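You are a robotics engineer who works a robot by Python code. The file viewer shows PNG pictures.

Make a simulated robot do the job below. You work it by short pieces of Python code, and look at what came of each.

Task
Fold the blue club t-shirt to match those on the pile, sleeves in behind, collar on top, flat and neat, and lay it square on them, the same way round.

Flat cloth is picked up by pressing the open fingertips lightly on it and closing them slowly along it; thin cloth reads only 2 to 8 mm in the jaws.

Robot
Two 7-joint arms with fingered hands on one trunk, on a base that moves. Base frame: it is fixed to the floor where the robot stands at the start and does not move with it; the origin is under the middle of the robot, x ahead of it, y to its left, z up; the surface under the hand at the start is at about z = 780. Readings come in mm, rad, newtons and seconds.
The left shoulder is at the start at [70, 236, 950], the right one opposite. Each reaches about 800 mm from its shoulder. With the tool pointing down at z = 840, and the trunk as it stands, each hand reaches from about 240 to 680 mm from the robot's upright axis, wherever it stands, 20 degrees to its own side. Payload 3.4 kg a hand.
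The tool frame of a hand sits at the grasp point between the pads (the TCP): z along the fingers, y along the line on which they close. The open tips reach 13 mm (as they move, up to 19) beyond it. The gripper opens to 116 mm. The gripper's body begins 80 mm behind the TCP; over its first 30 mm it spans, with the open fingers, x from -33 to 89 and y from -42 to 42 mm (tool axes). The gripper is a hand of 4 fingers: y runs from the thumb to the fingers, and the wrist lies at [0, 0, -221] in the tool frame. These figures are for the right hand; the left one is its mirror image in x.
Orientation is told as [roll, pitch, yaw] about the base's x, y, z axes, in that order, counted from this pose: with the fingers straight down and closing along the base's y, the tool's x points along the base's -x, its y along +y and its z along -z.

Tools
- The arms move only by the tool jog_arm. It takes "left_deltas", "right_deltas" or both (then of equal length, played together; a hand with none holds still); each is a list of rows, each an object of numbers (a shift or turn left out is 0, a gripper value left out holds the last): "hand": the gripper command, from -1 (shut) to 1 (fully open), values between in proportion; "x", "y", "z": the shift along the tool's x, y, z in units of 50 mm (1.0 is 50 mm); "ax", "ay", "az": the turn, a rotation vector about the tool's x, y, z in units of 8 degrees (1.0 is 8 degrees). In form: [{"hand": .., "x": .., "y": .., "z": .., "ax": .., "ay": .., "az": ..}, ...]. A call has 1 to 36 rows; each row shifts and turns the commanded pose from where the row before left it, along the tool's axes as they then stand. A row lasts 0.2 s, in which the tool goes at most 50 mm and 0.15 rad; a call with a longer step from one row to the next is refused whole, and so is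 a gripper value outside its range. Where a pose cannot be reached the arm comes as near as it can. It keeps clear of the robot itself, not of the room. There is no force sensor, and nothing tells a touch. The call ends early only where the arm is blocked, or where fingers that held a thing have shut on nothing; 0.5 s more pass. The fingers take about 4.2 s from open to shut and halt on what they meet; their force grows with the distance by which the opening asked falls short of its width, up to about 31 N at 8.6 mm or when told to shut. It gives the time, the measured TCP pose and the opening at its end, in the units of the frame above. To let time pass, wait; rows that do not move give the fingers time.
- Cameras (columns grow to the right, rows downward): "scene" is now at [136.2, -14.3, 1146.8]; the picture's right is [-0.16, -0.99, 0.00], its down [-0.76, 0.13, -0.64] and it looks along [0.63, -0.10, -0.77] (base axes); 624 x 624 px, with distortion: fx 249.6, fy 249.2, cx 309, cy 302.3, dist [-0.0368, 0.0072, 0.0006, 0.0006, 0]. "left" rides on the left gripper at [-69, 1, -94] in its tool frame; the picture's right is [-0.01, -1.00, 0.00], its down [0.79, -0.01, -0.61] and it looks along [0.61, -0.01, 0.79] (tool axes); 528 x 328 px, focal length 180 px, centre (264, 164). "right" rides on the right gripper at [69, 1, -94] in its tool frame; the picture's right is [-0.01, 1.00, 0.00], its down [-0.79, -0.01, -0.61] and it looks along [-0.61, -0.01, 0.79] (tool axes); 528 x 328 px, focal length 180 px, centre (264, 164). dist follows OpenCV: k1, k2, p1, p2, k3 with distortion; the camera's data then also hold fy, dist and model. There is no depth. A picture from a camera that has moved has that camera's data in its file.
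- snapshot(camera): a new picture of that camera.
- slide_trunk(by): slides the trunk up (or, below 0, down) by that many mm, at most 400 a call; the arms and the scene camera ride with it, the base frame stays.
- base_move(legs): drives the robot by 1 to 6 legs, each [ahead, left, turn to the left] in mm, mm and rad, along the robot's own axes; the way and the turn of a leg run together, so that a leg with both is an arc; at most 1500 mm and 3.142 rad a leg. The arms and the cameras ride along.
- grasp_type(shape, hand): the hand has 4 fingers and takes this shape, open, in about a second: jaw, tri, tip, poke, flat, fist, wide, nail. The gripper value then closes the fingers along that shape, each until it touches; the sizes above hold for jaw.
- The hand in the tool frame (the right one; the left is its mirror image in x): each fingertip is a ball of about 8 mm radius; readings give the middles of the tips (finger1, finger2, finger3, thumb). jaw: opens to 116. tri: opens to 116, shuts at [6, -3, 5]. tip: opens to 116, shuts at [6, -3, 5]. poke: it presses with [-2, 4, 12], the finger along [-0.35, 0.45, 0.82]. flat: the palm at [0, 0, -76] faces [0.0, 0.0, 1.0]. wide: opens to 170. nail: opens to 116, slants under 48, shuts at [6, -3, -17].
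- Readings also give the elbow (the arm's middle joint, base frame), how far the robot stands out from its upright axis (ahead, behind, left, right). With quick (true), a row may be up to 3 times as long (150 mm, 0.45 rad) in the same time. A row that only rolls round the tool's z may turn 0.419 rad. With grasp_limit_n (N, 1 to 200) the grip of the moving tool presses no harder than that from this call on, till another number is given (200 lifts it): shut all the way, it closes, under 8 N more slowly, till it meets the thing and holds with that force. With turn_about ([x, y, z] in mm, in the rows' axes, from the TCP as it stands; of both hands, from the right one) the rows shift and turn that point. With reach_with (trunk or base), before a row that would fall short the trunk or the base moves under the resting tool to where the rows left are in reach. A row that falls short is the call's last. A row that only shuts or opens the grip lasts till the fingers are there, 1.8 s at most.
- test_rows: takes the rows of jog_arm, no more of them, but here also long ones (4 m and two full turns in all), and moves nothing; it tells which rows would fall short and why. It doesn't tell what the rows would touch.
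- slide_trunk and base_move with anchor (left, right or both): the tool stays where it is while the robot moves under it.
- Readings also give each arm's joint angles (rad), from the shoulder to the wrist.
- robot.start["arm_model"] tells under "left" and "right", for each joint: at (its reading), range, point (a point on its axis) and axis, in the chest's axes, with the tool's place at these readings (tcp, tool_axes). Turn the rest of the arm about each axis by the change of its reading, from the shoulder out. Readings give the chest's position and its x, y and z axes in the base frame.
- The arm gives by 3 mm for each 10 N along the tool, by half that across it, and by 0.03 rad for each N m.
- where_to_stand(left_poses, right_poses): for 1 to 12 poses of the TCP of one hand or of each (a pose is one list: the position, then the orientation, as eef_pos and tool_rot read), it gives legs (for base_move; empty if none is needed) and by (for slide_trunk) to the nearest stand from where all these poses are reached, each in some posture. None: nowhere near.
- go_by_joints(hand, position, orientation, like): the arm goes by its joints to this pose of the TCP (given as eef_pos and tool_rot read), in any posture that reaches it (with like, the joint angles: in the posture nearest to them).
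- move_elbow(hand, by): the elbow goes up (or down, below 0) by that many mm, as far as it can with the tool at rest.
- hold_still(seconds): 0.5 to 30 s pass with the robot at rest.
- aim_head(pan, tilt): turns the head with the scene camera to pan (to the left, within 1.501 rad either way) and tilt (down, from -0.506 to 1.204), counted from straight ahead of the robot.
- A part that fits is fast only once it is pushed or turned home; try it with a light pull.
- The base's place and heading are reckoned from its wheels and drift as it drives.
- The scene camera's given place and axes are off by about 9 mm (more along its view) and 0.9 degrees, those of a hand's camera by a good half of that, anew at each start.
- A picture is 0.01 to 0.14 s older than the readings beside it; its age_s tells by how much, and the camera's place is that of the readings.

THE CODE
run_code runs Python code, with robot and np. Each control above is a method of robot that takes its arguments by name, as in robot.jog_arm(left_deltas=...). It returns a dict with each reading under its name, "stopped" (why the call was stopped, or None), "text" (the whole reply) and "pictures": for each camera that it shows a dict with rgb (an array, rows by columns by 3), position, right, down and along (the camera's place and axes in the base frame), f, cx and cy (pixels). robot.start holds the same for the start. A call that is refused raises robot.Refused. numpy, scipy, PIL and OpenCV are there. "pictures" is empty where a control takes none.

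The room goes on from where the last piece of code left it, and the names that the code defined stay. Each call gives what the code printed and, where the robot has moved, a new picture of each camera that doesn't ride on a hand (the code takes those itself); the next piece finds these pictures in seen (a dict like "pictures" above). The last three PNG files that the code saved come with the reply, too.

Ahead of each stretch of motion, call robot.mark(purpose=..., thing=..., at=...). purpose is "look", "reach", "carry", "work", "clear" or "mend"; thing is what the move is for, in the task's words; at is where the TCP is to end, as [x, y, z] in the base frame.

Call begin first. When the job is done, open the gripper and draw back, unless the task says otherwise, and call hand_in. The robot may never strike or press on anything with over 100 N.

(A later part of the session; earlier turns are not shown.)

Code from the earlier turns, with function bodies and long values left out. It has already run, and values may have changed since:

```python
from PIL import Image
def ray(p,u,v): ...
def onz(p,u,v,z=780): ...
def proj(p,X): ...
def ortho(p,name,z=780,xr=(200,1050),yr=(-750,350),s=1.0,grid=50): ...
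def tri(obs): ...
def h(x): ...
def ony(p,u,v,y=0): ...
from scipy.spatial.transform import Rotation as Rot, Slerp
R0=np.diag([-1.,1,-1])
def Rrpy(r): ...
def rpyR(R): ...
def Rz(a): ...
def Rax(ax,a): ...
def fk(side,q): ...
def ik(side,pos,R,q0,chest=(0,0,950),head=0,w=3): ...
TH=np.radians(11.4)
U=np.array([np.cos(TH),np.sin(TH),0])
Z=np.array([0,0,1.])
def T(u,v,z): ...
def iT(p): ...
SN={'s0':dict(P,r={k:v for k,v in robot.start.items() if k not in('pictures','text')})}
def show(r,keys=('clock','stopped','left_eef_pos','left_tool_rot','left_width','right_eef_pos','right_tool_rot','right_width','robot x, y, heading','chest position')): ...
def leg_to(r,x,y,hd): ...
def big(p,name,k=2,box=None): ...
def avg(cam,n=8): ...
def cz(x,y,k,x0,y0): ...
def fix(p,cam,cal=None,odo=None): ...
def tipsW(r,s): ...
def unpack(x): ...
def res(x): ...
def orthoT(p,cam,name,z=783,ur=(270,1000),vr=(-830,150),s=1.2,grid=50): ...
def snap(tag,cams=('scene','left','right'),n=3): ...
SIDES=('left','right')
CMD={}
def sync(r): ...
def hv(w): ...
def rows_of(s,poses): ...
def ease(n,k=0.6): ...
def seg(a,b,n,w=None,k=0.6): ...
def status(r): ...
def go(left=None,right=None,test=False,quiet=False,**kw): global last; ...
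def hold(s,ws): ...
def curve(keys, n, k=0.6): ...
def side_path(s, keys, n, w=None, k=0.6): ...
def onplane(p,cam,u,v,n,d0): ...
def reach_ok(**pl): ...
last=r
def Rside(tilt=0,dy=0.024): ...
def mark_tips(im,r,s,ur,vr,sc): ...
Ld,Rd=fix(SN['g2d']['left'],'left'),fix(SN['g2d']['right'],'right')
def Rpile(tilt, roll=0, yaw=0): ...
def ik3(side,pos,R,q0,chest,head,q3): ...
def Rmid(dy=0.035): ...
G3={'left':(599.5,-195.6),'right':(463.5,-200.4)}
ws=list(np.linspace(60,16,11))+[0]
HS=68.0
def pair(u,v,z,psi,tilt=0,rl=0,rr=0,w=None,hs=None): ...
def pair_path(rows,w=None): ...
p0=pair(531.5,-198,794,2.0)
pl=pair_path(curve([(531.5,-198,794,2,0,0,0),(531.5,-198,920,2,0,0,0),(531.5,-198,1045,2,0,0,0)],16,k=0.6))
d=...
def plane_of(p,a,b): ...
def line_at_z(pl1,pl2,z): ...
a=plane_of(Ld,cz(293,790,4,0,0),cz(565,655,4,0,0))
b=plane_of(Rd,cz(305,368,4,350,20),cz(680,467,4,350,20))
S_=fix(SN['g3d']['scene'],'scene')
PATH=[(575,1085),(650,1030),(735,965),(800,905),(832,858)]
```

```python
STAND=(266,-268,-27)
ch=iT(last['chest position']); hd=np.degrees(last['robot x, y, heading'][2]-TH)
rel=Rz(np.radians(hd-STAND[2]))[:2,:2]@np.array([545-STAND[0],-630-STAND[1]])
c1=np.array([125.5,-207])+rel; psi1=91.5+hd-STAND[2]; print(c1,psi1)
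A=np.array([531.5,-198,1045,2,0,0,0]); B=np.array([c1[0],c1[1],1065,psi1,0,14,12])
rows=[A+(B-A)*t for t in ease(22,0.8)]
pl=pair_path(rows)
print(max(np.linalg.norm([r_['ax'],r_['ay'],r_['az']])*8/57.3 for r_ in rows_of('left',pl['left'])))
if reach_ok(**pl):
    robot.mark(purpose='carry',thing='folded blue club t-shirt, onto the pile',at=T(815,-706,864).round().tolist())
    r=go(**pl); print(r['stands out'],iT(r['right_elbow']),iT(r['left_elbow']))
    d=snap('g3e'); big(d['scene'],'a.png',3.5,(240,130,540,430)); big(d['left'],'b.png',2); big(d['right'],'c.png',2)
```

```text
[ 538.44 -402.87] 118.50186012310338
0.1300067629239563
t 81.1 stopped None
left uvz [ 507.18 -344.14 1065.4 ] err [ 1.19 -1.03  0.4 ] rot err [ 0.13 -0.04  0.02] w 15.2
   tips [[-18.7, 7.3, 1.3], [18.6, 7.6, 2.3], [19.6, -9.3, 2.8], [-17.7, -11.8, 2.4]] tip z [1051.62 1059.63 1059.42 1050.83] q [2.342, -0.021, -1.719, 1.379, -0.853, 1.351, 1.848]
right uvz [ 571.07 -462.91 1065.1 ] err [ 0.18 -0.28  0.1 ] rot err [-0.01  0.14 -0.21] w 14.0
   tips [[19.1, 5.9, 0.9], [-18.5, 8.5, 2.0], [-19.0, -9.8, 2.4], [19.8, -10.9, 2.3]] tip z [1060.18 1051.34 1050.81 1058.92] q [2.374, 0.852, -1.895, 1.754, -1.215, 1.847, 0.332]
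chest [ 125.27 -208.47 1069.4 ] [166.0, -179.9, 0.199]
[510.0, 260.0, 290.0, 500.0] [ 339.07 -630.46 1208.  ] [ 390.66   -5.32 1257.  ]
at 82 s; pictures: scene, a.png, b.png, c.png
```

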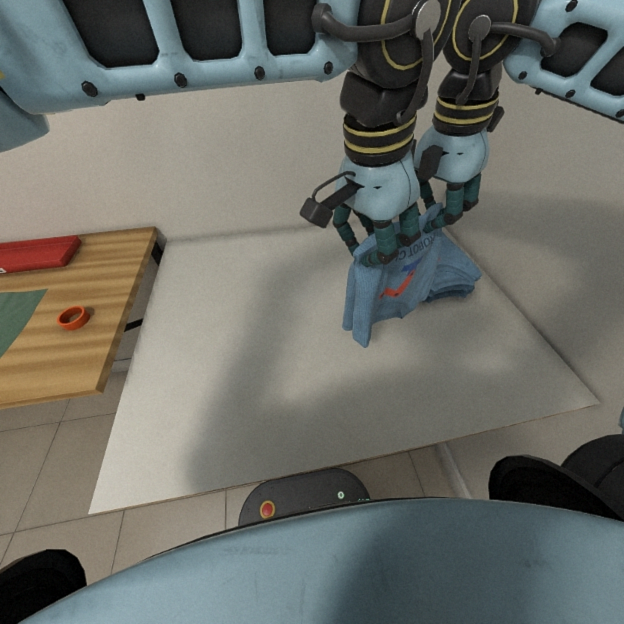

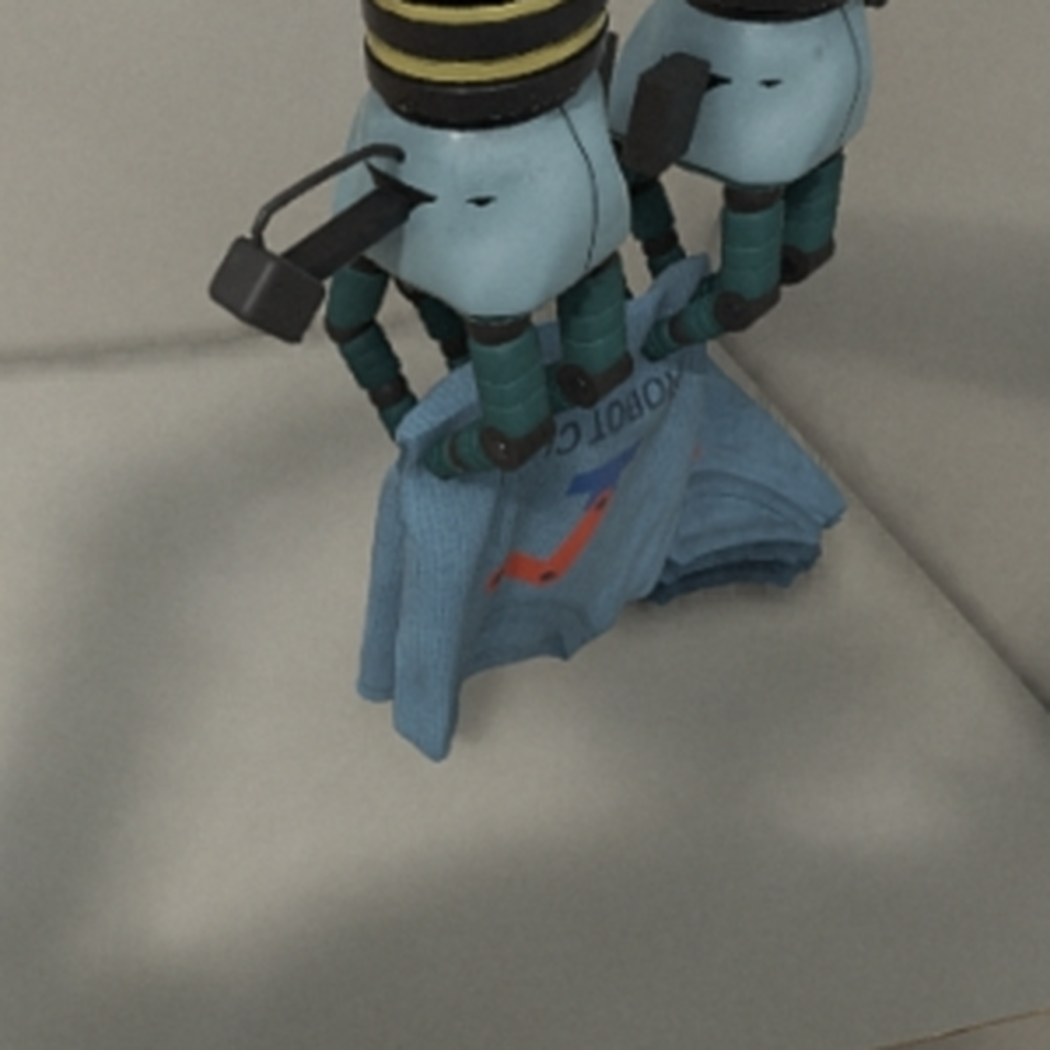

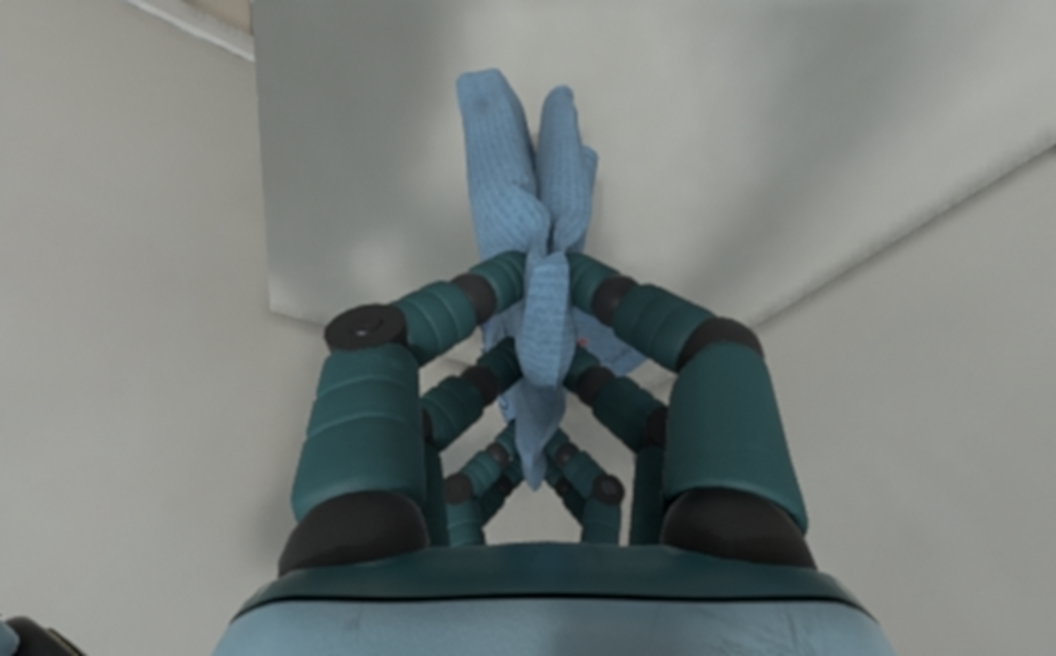

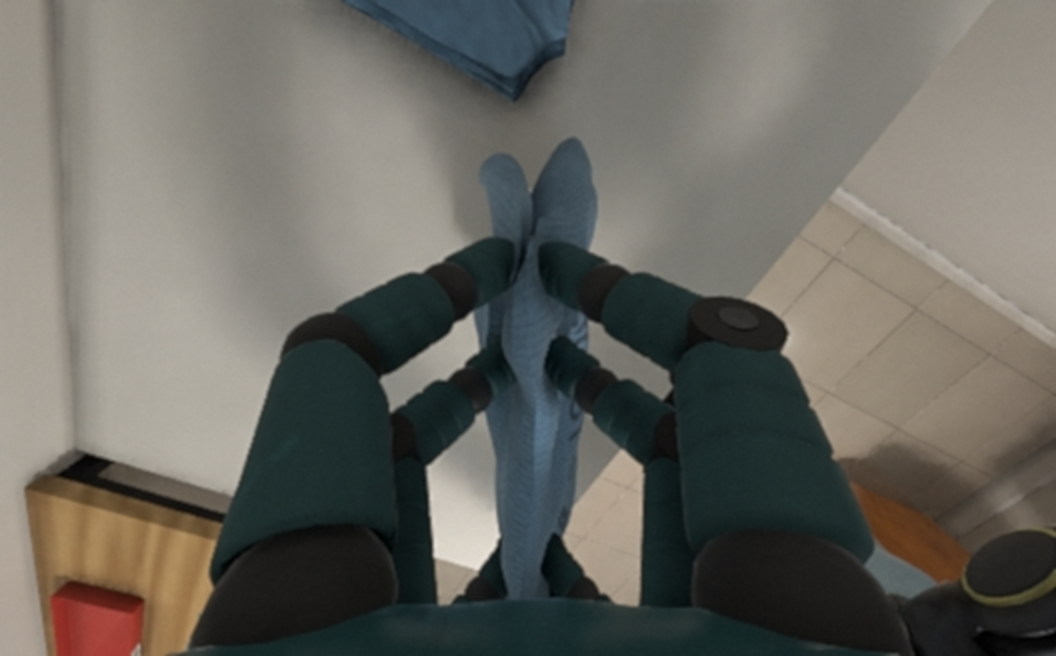

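```python
d=snap('g3e',n=6)
S_,L_,R_=[fix(d[c],c) for c in('scene','left','right')]
def inpair(X,r=None):
    r=r or last; a,b=np.array(r['left_eef_pos']),np.array(r['right_eef_pos']); c=(a+b)/2; l=(a-b); l[2]=0; l/=np.linalg.norm(l); f=np.cross(l,Z)
    return np.array([(X-c)@f,(X-c)@l,(X-c)[2]])
for nm,a,b in(('L shoulder',(440,760),(461,78)),('L hem',(365,697),(562,87))):
    X,e=tri([(S_,*cz(*a,3.5,240,130)),(L_,h(b[0]),h(b[1]))]); print(nm,inpair(X),e)
X,e=tri([(S_,*cz(612,625,3.5,240,130)),(R_,h(574),h(138))]); print('R shoulder',inpair(X),e)
big(d['scene'],'a.png',8,(325,195,465,360)); big(d['left'],'b.png',7,(200,20,330,190)); big(d['right'],'c.png',7,(200,50,330,200))
```

```text
L shoulder [ -45.83   80.63 -188.45] [[-0.2, 0.1], [-0.1, 0.4]]
L hem [  22.38   64.33 -226.15] [[0.1, 0.0], [0.0, -0.1]]
R shoulder [ -31.21 -126.51 -251.25] [[2.6, 0.8], [-3.2, 1.6]]
at 87 s; pictures: a.png, b.png, c.png
```

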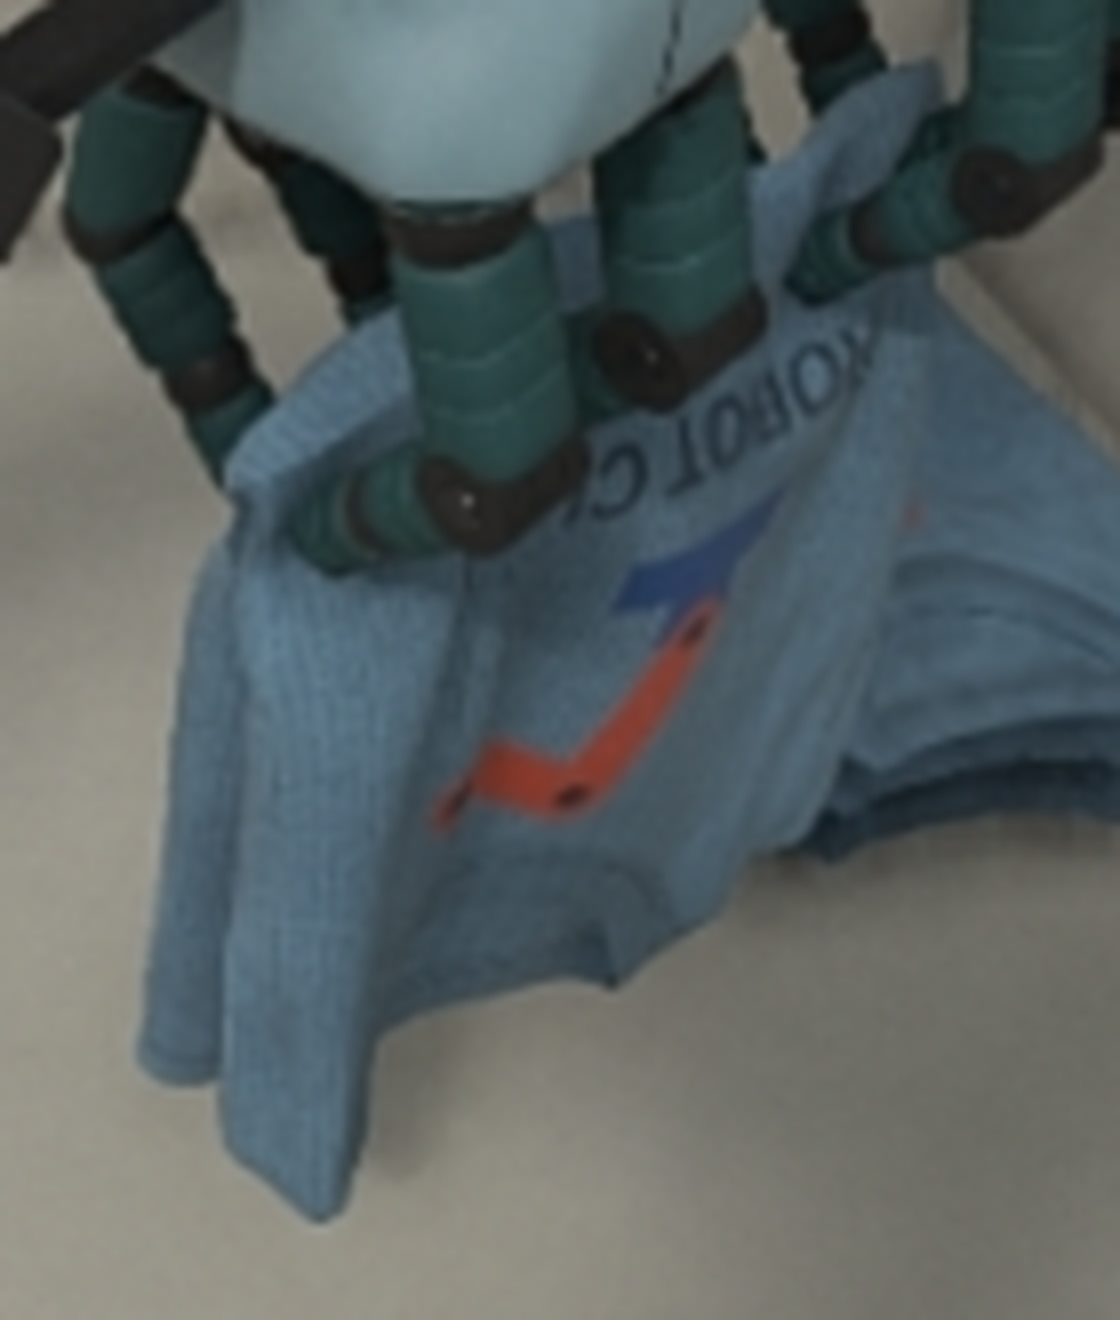

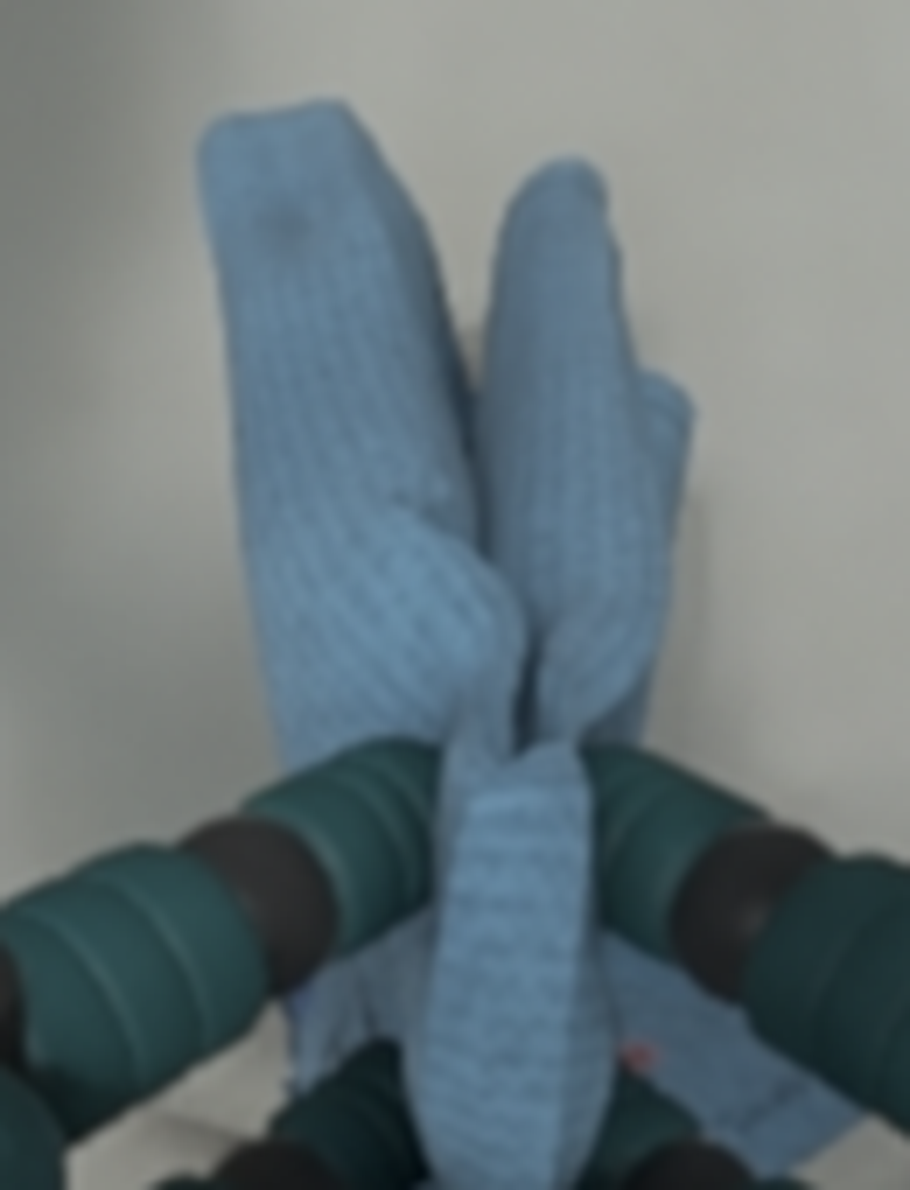

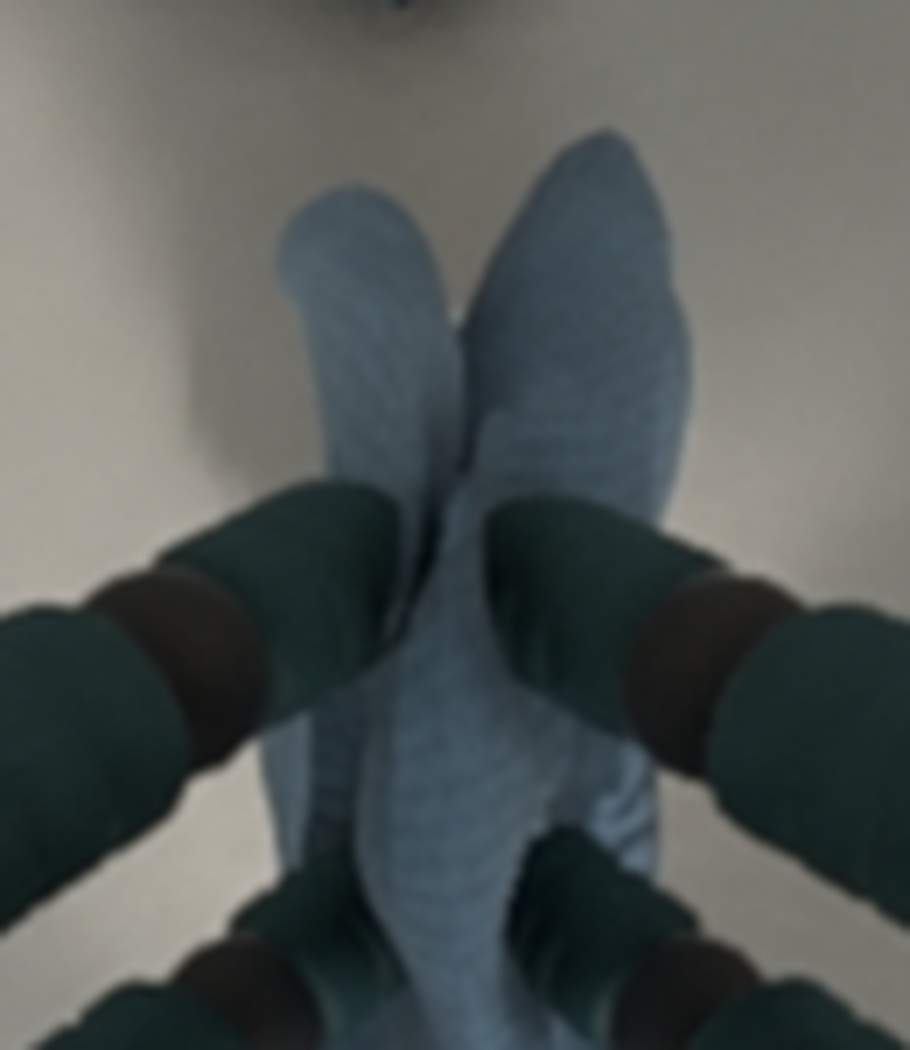

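```python
for q3 in(-1.9,-2.2,-2.35,-2.5):
    q,e=ik3('right',*CMD['right'],np.array(last['right_joint angles']),np.array(last['chest position']),last['robot x, y, heading'][2],q3)
    E=fk('right',q)[2][3]; print(q3,q,round(e,1),E,(Rz(np.radians(-27))@E+[266,-268,1070]).round())
LAY=[(560,1035,0,0,2),(590,1028,0,0,2),(650,1000,0,0,2),(700,958,3,2,3),(750,912,7,5,5),(790,878,11,8,7),(815,864,14,9,8),(845,866,22,10,8)]
for ua,va,ph in((266,-268,-27),(268,-280,-27),(268,-275,-26)):
    print(ua,va,ph)
    for s,q3 in(('left',-1.8),('right',-2.45),('right',-2.25)):
        q=np.array(last[s+'_joint angles']); o=[]
        for u,z,t,rl,rr in LAY:
            p,R,_=pair(u,-638,z,91.5,t,rl,rr)[s]
            q,e=ik3(s,p,R,q,T(ua,va,1070),TH+np.radians(ph),q3)
            J=fk(s,q)[2]@Rz(np.radians(ph)).T+[ua,va,1070]
            o.append('%d(%.2f%s)'%(J[3][1],q[3],' ERR %d'%e if e>1 else ''))
        print('  ',s,q3,' '.join(o))
```

```text
-1.9 [ 2.37  0.85 -1.9   1.75 -1.22  1.84  0.32] 0.0 [ 214.74 -422.94  138.18] [ 265. -742. 1208.]
-2.2 [ 2.6   0.77 -2.2   1.75 -1.08  1.69  0.26] 0.0 [ 192.28 -408.49  174.38] [ 252. -719. 1244.]
-2.35 [ 2.71  0.7  -2.35  1.75 -0.99  1.61  0.21] 0.0 [ 179.87 -395.75  193.89] [ 247. -702. 1264.]
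-2.5 [ 2.8   0.61 -2.5   1.75 -0.89  1.52  0.14] 0.0 [ 166.67 -377.6   214.16] [ 243. -680. 1284.]
266 -268 -27
   left -1.8 -266(1.02) -267(0.98) -270(0.86) -264(0.86) -256(0.86) -250(0.84) -252(0.79) -251(0.80)
   right -2.45 -708(1.66) -698(1.54) -679(1.29) -668(1.14) -653(0.95) -636(0.76) -622(0.59) -621(0.57)
   right -2.25 -729(1.66) -720(1.54) -700(1.29) -686(1.14) -669(0.95) -648(0.76) -630(0.59) -629(0.57)
268 -280 -27
   left -1.8 -266(1.12) -266(1.07) -268(0.97) -262(0.97) -253(0.97) -247(0.96) -248(0.91) -247(0.91)
   right -2.45 -717(1.69) -707(1.58) -688(1.33) -678(1.18) -664(1.01) -648(0.83) -635(0.68) -635(0.66)
   right -2.25 -739(1.69) -730(1.58) -710(1.33) -697(1.18) -680(1.01) -661(0.83) -645(0.68) -644(0.66)
268 -275 -26
   left -1.8 -266(1.05) -266(1.01) -269(0.89) -264(0.89) -256(0.89) -250(0.87) -251(0.82) -250(0.83)
   right -2.45 -719(1.70) -708(1.59) -689(1.35) -678(1.20) -664(1.03) -649(0.86) -637(0.72) -636(0.70)
   right -2.25 -739(1.70) -730(1.59) -710(1.35) -698(1.20) -681(1.03) -662(0.86) -647(0.72) -647(0.70)
at 87 s; pictures: none, as the robot has not moved
```

```python
r=robot.move_elbow(hand='right',by=72); last=r; status(r); print(r['stands out'],iT(r['right_elbow']))
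E=iT(r['right_elbow'])-[125.5,-207,0]; Ev=(Rz(np.radians(-27))@E+[266,-268,0]); print('elbow at stand',Ev)
if Ev[1]>-705:
    st=T(266,-268,0)
    r=robot.base_move(legs=[leg_to(r,st[0],st[1],TH+np.radians(-27))]); last=r; sync(r); status(r); print(r['text'][-300:],iT(r['right_elbow']))
    d=snap('g3f'); big(d['scene'],'a.png',2); big(d['left'],'b.png',2); big(d['right'],'c.png',2)
```

```text
t 89.6 stopped None
left uvz [ 507.3  -344.57 1065.2 ] err [ 1.31 -1.46  0.2 ] rot err [0.22 0.04 0.02] w 15.2
   tips [[-18.7, 7.3, 1.3], [18.6, 7.6, 2.3], [19.6, -9.3, 2.8], [-17.7, -11.8, 2.4]] tip z [1051.46 1059.39 1059.18 1050.67] q [2.342, -0.023, -1.721, 1.379, -0.855, 1.349, 1.85]
right uvz [ 571.3  -463.26 1065.1 ] err [ 0.41 -0.64  0.1 ] rot err [ 0.06  0.05 -0.18] w 14.0
   tips [[19.1, 5.9, 0.9], [-18.5, 8.5, 2.0], [-19.0, -9.8, 2.4], [19.8, -10.9, 2.3]] tip z [1060.16 1051.32 1050.83 1058.94] q [2.8, 0.625, -2.478, 1.754, -0.906, 1.536, 0.161]
chest [ 125.34 -208.59 1070.3 ] [166.0, -179.9, 0.199]
[510.0, 260.0, 290.0, 460.0] [ 292.27 -589.4  1281.  ]
elbow at stand [ 240.99 -684.43 1281.  ]
t 91.6 stopped None
left uvz [ 542.7  -555.53 1066.2 ] err [0. 0. 0.] rot err [0. 0. 0.] w 15.2
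   tips [[-18.7, 7.3, 1.3], [18.6, 7.6, 2.3], [19.6, -9.3, 2.8], [-19.2, -12.0, 2.1]] tip z [1052.41 1060.45 1060.24 1051.55] q [2.346, -0.019, -1.721, 1.386, -0.853, 1.347, 1.857]
right uvz [ 547.79 -690.19 1066.5 ] err [0. 0. 0.] rot err [0. 0. 0.] w 14.0
   tips [[19.6, 6.0, 1.6], [-18.5, 8.5, 2.0], [-19.0, -9.8, 2.4], [19.3, -10.6, 1.9]] tip z [1061.   1052.71 1052.21 1060.65] q [2.801, 0.627, -2.477, 1.758, -0.906, 1.538, 0.159]
chest [ 260.77 -265.48 1070.3 ] [306.2, -208.9, -0.256]
281.0]
trunk travel left (down, up): [-577.0, 363.0]
robot x, y, heading: [306.2, -208.9, -0.256]
stands out: [500.0, 260.0, 290.0, 460.0]
chest position: [308.1, -208.7, 1070.3]
chest axes: [[0.9668, -0.2554, -0.0012], [0.2554, 0.9668, 0.0002], [0.0011, -0.0005, 1.0]]
head pan, tilt: [-0.164, 0.88] [ 241.92 -682.28 1281.  ]
at 93 s; pictures: scene, a.png, b.png, c.png
```

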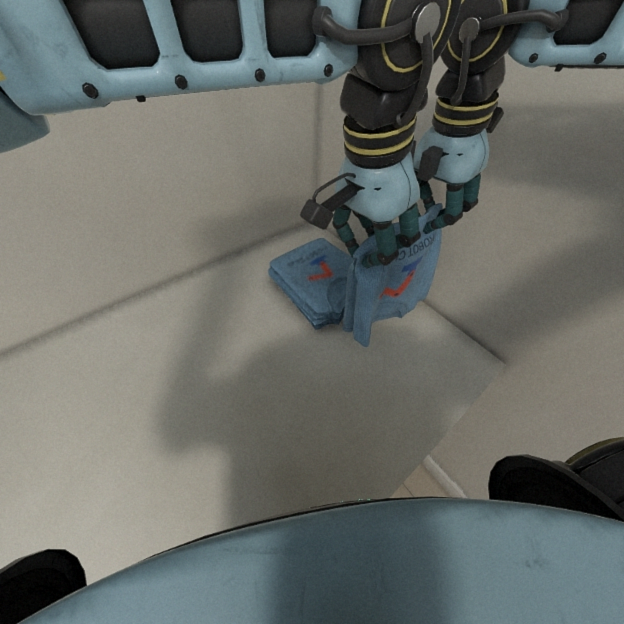

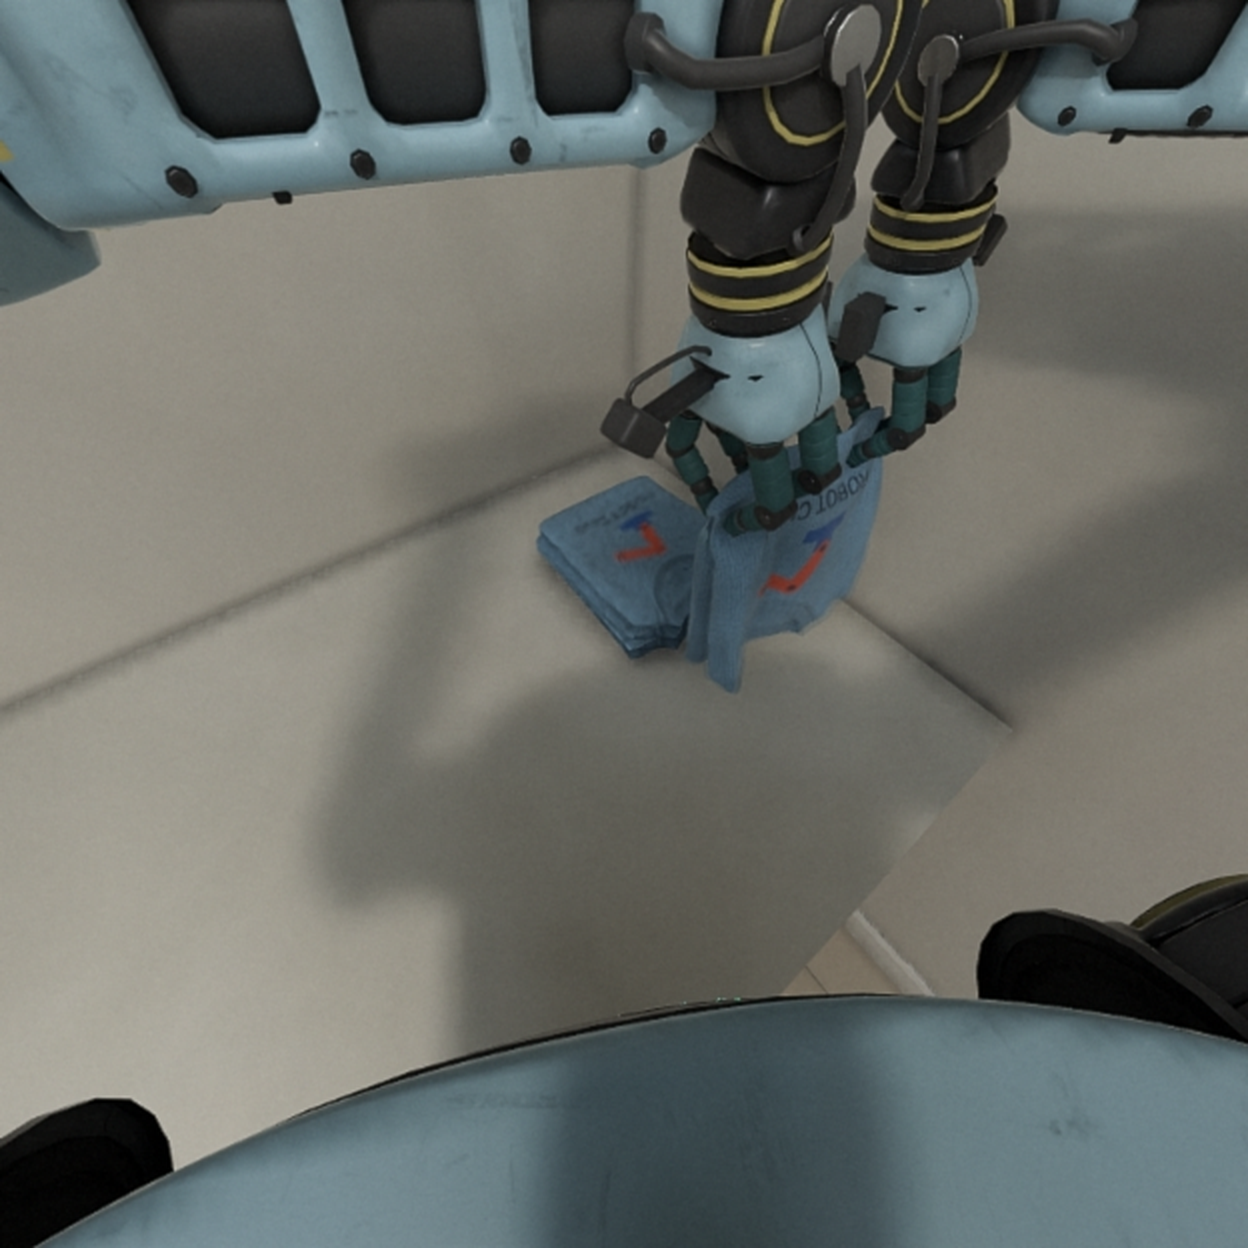

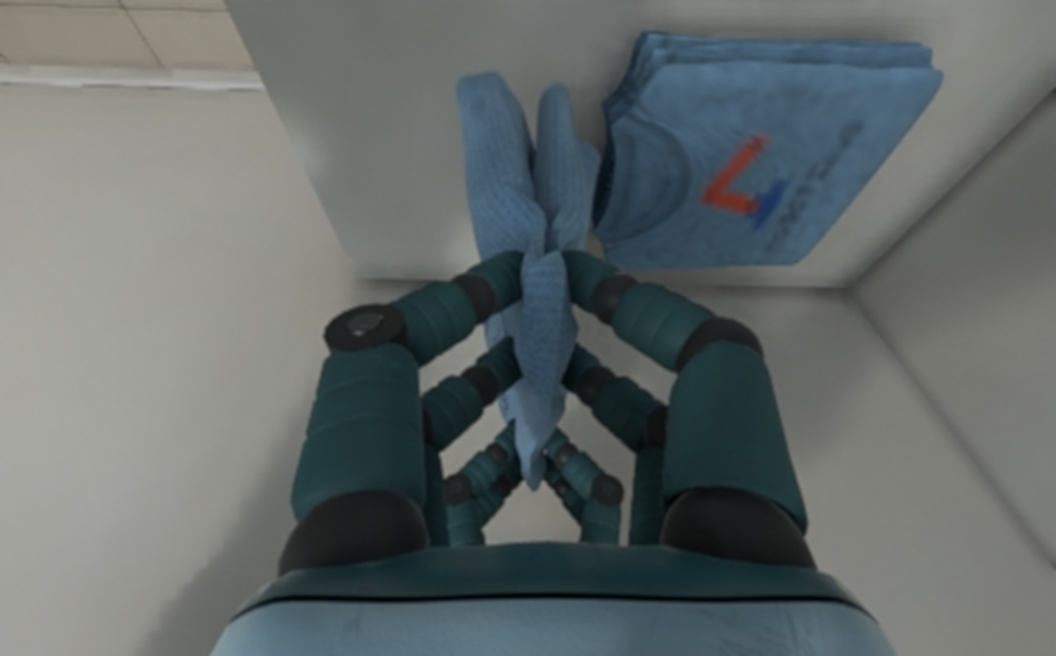

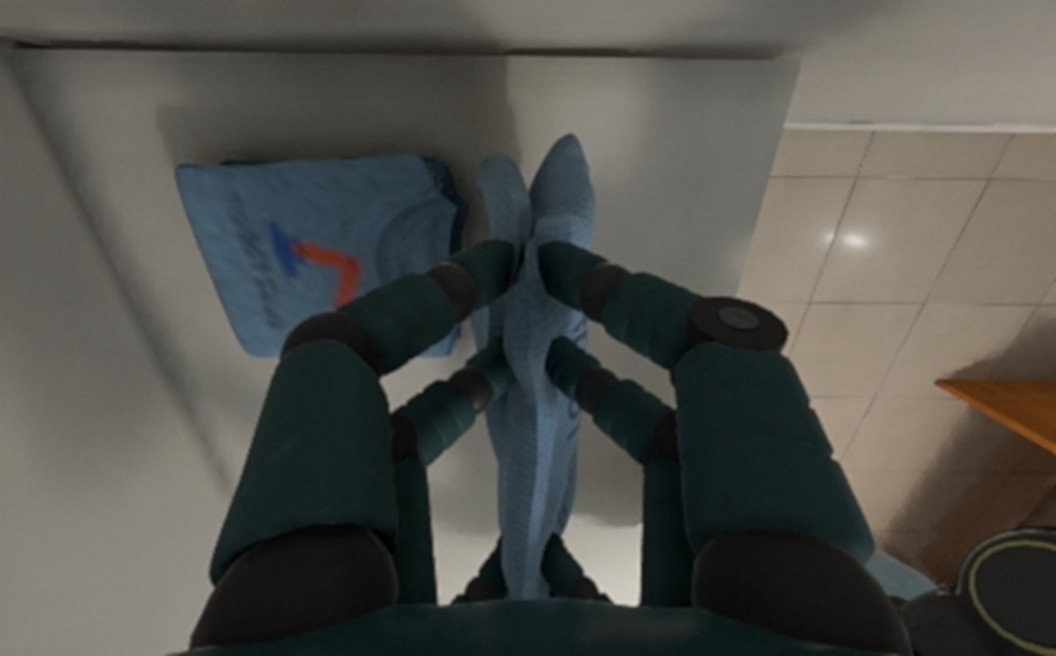

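```python
d=SN['g3f']
ur,vr=(560,900),(-840,-500)
ims=[orthoT(d[c],c,None,z=830,ur=ur,vr=vr,s=1.9,grid=20) for c in('left','right','scene')]
Image.fromarray(np.hstack(ims[:2])).save('a.png'); Image.fromarray(ims[2]).save('b.png')
S_,L_,R_=[fix(d[c],c) for c in('scene','left','right')]
for nm,o in(('elbow',[(S_,657,549),(L_,713,194),(R_,351,268)]),('base',[(S_,634,520),(L_,773,203),(R_,281,249)]),('FR',[(S_,646,476),(L_,798,263),(R_,176,166)]),('FL',[(S_,541,524),(L_,941,72),(R_,249,355)]),('NR',[(L_,616,266),(R_,419,155)]),('tabcorner',[(S_,1011,729),(R_,800,60)])):
    X,e=tri([(p,h(a),h(b)) for p,a,b in o]); print(nm,iT(X),e)
for uv in((20,48),(300,52),(560,56),(800,60)): print('table right edge',iT(onz(R_,h(uv[0]),h(uv[1]),779.5)))
for uv in((232,5),(290,130)): print('table near edge',iT(onz(L_,h(uv[0]),h(uv[1]),779.5)))
```

```text
elbow [ 717.61 -637.72  837.5 ] [[0.3, -0.7], [0.2, -1.0], [0.3, -0.2]]
base [ 785.54 -650.91  829.4 ] [[-0.1, -0.2], [-0.3, -0.1], [-0.1, -0.0]]
FR [ 851.84 -720.28  834.9 ] [[-0.5, -0.6], [-1.0, -0.2], [0.3, -0.0]]
FL [ 841.32 -538.21  837.5 ] [[-0.3, 0.2], [0.7, 1.0], [0.8, -0.2]]
NR [ 648.36 -736.28  833.  ] [[-1.0, -0.1], [-1.3, 0.1]]
tabcorner [ 314.88 -825.83  775.5 ] [[-0.3, -0.0], [0.4, -0.2]]
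table right edge [1002.34 -807.43  779.5 ]
table right edge [ 757.71 -813.79  779.5 ]
table right edge [ 529.52 -819.52  779.5 ]
table right edge [ 317.8  -824.61  779.5 ]
table near edge [ 313.49 -535.69  779.5 ]
table near edge [ 314.64 -626.69  779.5 ]
at 93 s; pictures: a.png, b.png
```

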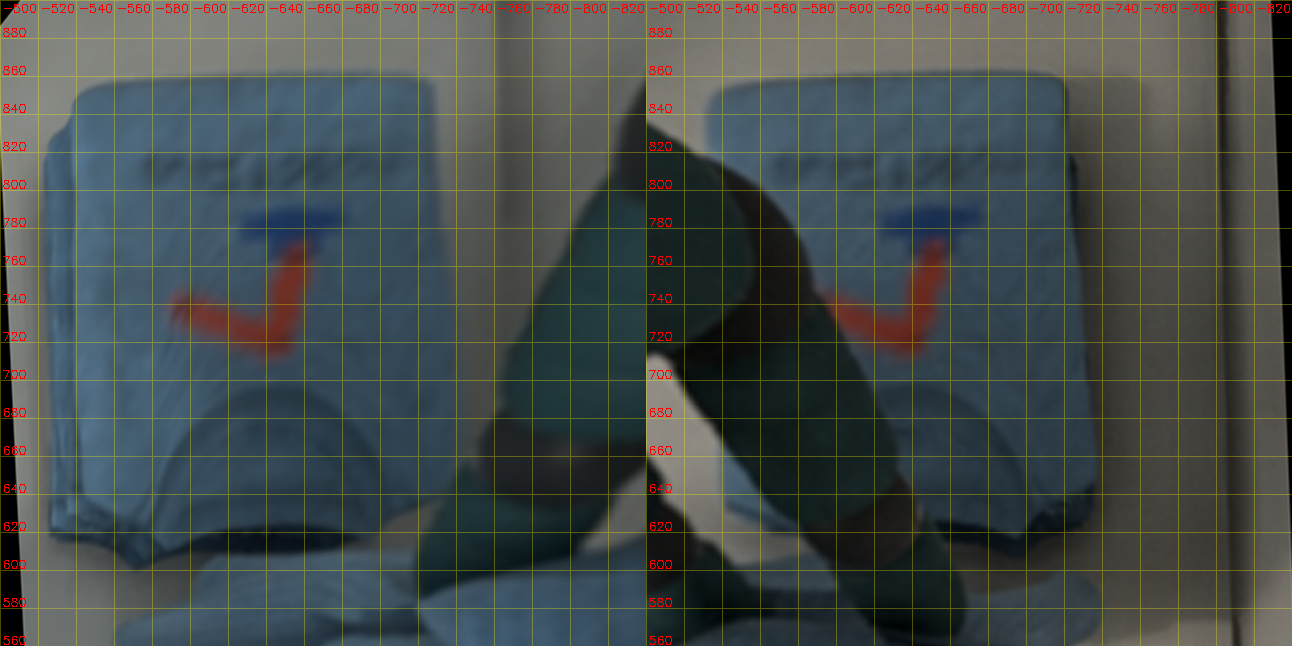

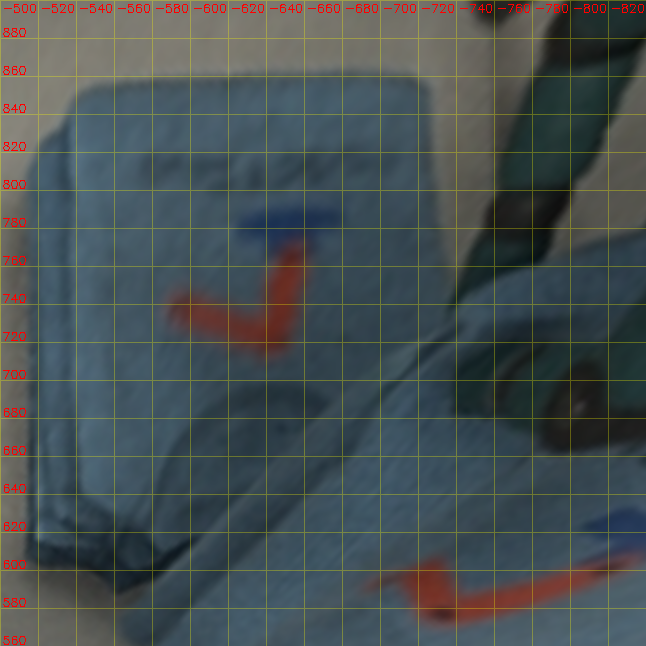

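```python
HS=68.5
def from_cmd(target,n,k=0.6,w=None): return {s:seg(CMD[s],target[s][:2],n,w,k) for s in SIDES}
pl=from_cmd(pair(563,-637,1042,92,0,0,2),7)
if reach_ok(**pl):
    r=go(**pl); print(r['stands out'],iT(r['right_elbow']))
    d=snap('g3g'); big(d['scene'],'a.png',6,(290,190,480,370)); big(d['left'],'b.png',4,(170,20,450,260)); big(d['right'],'c.png',4,(80,0,360,240))
```

```text
t 98.2 stopped None
left uvz [ 561.6  -570.05 1041.3 ] err [ 1.   -1.51 -0.7 ] rot err [-0.11 -0.03  0.13] w 15.0
   tips [[-18.5, 8.1, 2.4], [18.6, 7.6, 2.3], [19.6, -9.3, 2.8], [-19.2, -12.0, 2.1]] tip z [1030.86 1031.04 1030.54 1031.16] q [2.248, -0.272, -1.787, 0.977, -0.817, 1.628, 1.695]
right uvz [ 566.33 -707.5  1040.2 ] err [ 0.94 -2.04 -1.8 ] rot err [-0.2   0.07  0.19] w 14.0
   tips [[19.6, 6.0, 1.6], [-18.5, 8.5, 2.0], [-19.0, -9.8, 2.4], [19.3, -10.6, 1.9]] tip z [1031.36 1029.52 1029.06 1031.01] q [2.529, 0.777, -2.258, 1.627, -0.983, 1.623, 0.133]
chest [ 261.49 -267.46 1070.2 ] [306.2, -208.9, -0.256]
[530.0, 260.0, 300.0, 490.0] [ 262.83 -725.26 1232.  ]
at 99 s; pictures: scene, a.png, b.png, c.png
```

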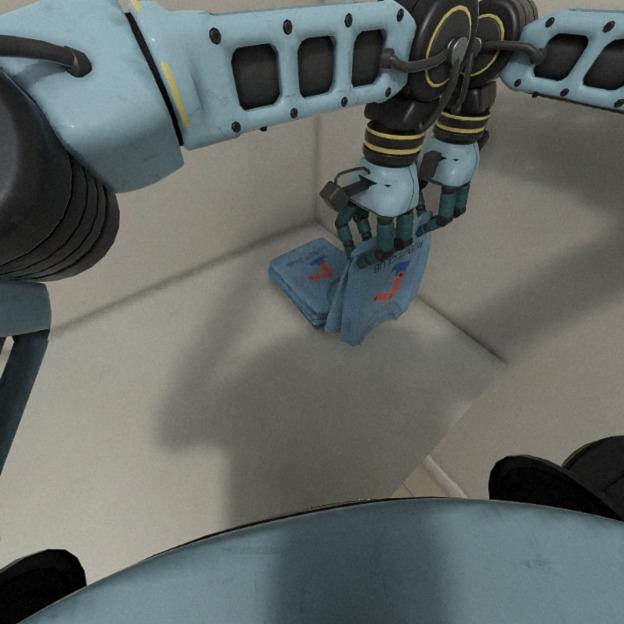

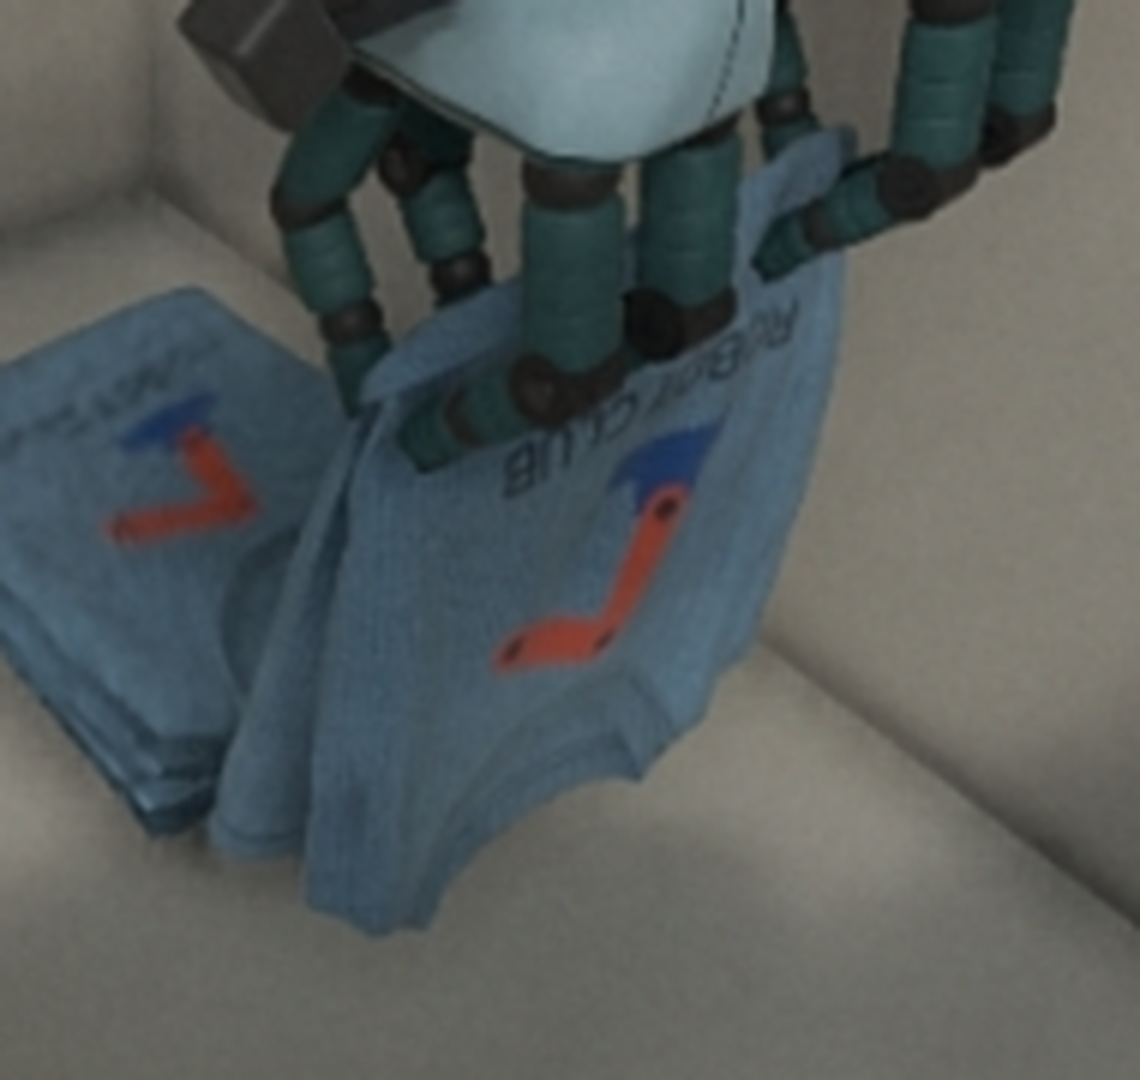

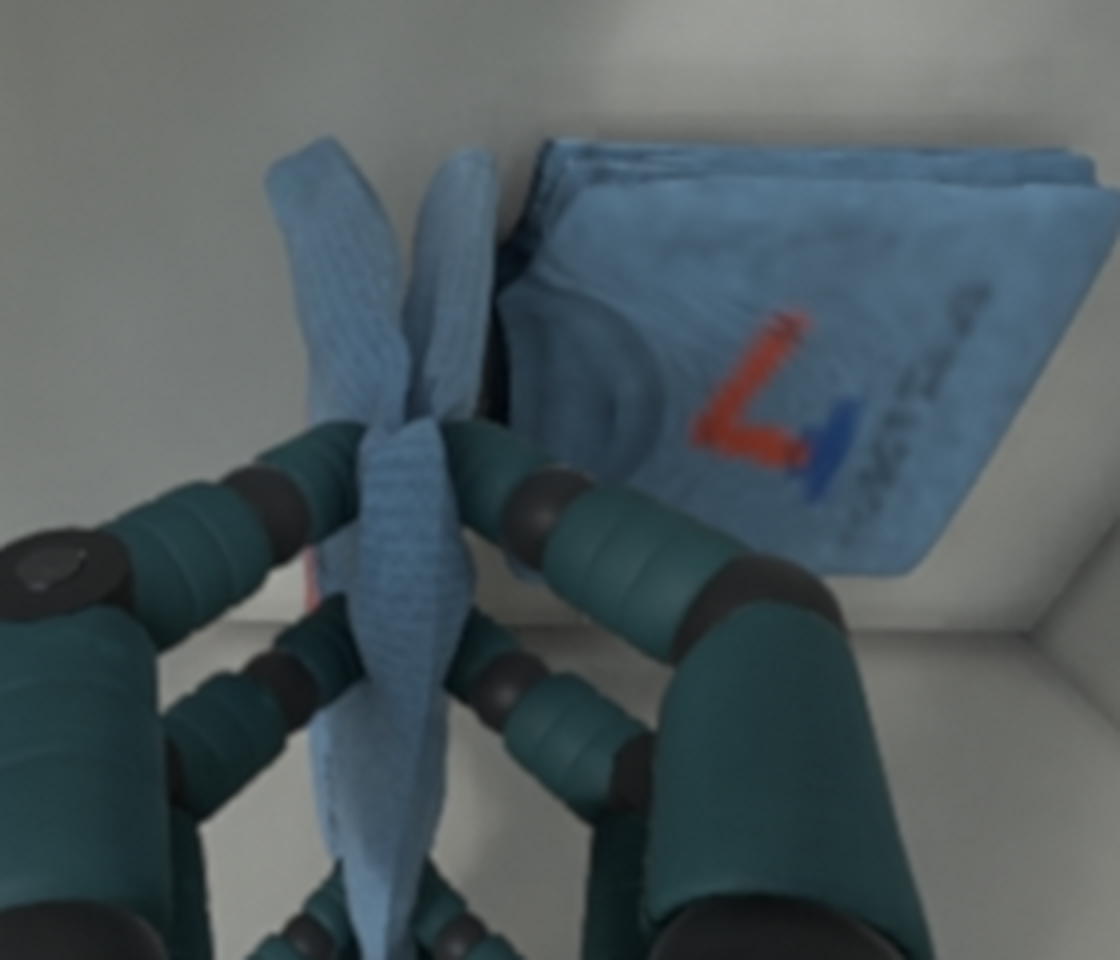

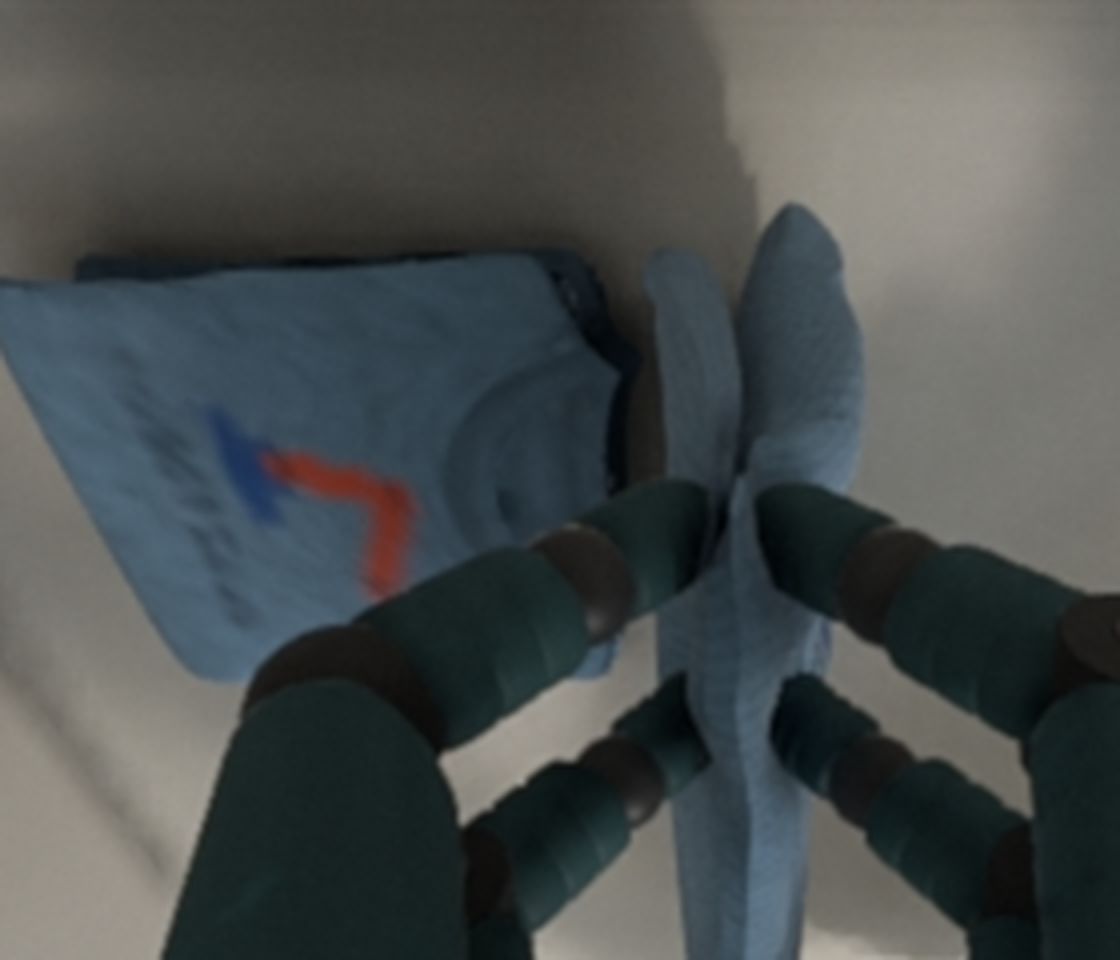

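```python
S_,L_,R_=[fix(d[c],c) for c in('scene','left','right')]
for nm,a,b in(('L hem',(218,838),(478,153)),('L shoulder',(378,935),(268,178)),('L sh2',(312,900),(330,139))):
    X,e=tri([(S_,*cz(*a,6,290,190)),(L_,*cz(*b,4,170,20))]); print(nm,iT(X),e)
print('R hem',iT(onz(R_,*cz(662,252,4,80,0),815)),'R shoulder',iT(onz(R_,*cz(795,205,4,80,0),850)))
for uv in((425,928),(640,780)): print('collar tip',iT(onplane(d['scene'],'scene',*cz(*uv,6,290,190),U,535)))
KEYS=[(563,-637,1042,92,0,0,2),(605,-637,1030,92,0,0,2),(655,-636,1002,92,0,0,2),(705,-635,962,92,3,2,3),(752,-634,918,92,7,5,5),(788,-633,886,92,11,7,6)]
rows=curve(KEYS,18,k=0.5); pl=pair_path(rows)
q=np.array(last['right_joint angles'])
for i in range(0,18,2):
    q,e=ik3('right',*pl['right'][i][:2],q,np.array(last['chest position']),last['robot x, y, heading'][2],max(-2.26+0.03*(i+1),-9))
    print(i,rows[i][:3],iT(Rz(last['robot x, y, heading'][2])@fk('right',q)[2][3]+last['chest position']),round(q[3],2),round(e,1))
full=pair_path(np.vstack([rows,curve([KEYS[-1],(818,-633,868,92,14,8,7),(848,-632,868,92,23,9,8)],8)]))
print(reach_ok(**full))
```

```text
L hem [ 597.   -536.69  821.  ] [[-0.2, -0.0], [-0.2, 0.2]]
L shoulder [ 520.7  -541.71  855.  ] [[0.6, -0.1], [0.4, -0.7]]
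L sh2 [ 541.92 -529.56  859.2 ] [[-0.1, -0.0], [-0.1, 0.2]]
R hem [ 599.51 -736.88  815.  ] R shoulder [ 551.52 -756.05  850.  ]
collar tip [ 535.   -588.41  792.07]
collar tip [ 535.   -705.59  791.97]
0 [ 571.89 -637.   1040.17] [ 272.25 -726.74 1229.84] 1.59 0.0
2 [ 595.47 -637.   1033.43] [ 295.54 -724.23 1223.61] 1.5 0.0
4 [ 623.97 -636.78 1021.19] [ 323.46 -719.34 1213.54] 1.39 0.0
6 [ 654.69 -636.01 1002.2 ] [ 353.46 -712.03 1198.19] 1.26 0.0
8 [ 685.04 -635.4   979.13] [ 377.73 -705.21 1179.6 ] 1.15 0.0
10 [ 713.89 -634.82  954.07] [ 397.39 -698.32 1159.5 ] 1.06 0.0
12 [ 739.91 -634.28  929.32] [ 414.48 -689.74 1139.06] 0.98 0.0
14 [ 762.95 -633.72  908.11] [ 428.66 -679.77 1120.05] 0.89 0.0
16 [ 781.26 -633.2   891.88] [ 439.14 -670.15 1104.23] 0.8 0.0
True
at 102 s; pictures: scene
```

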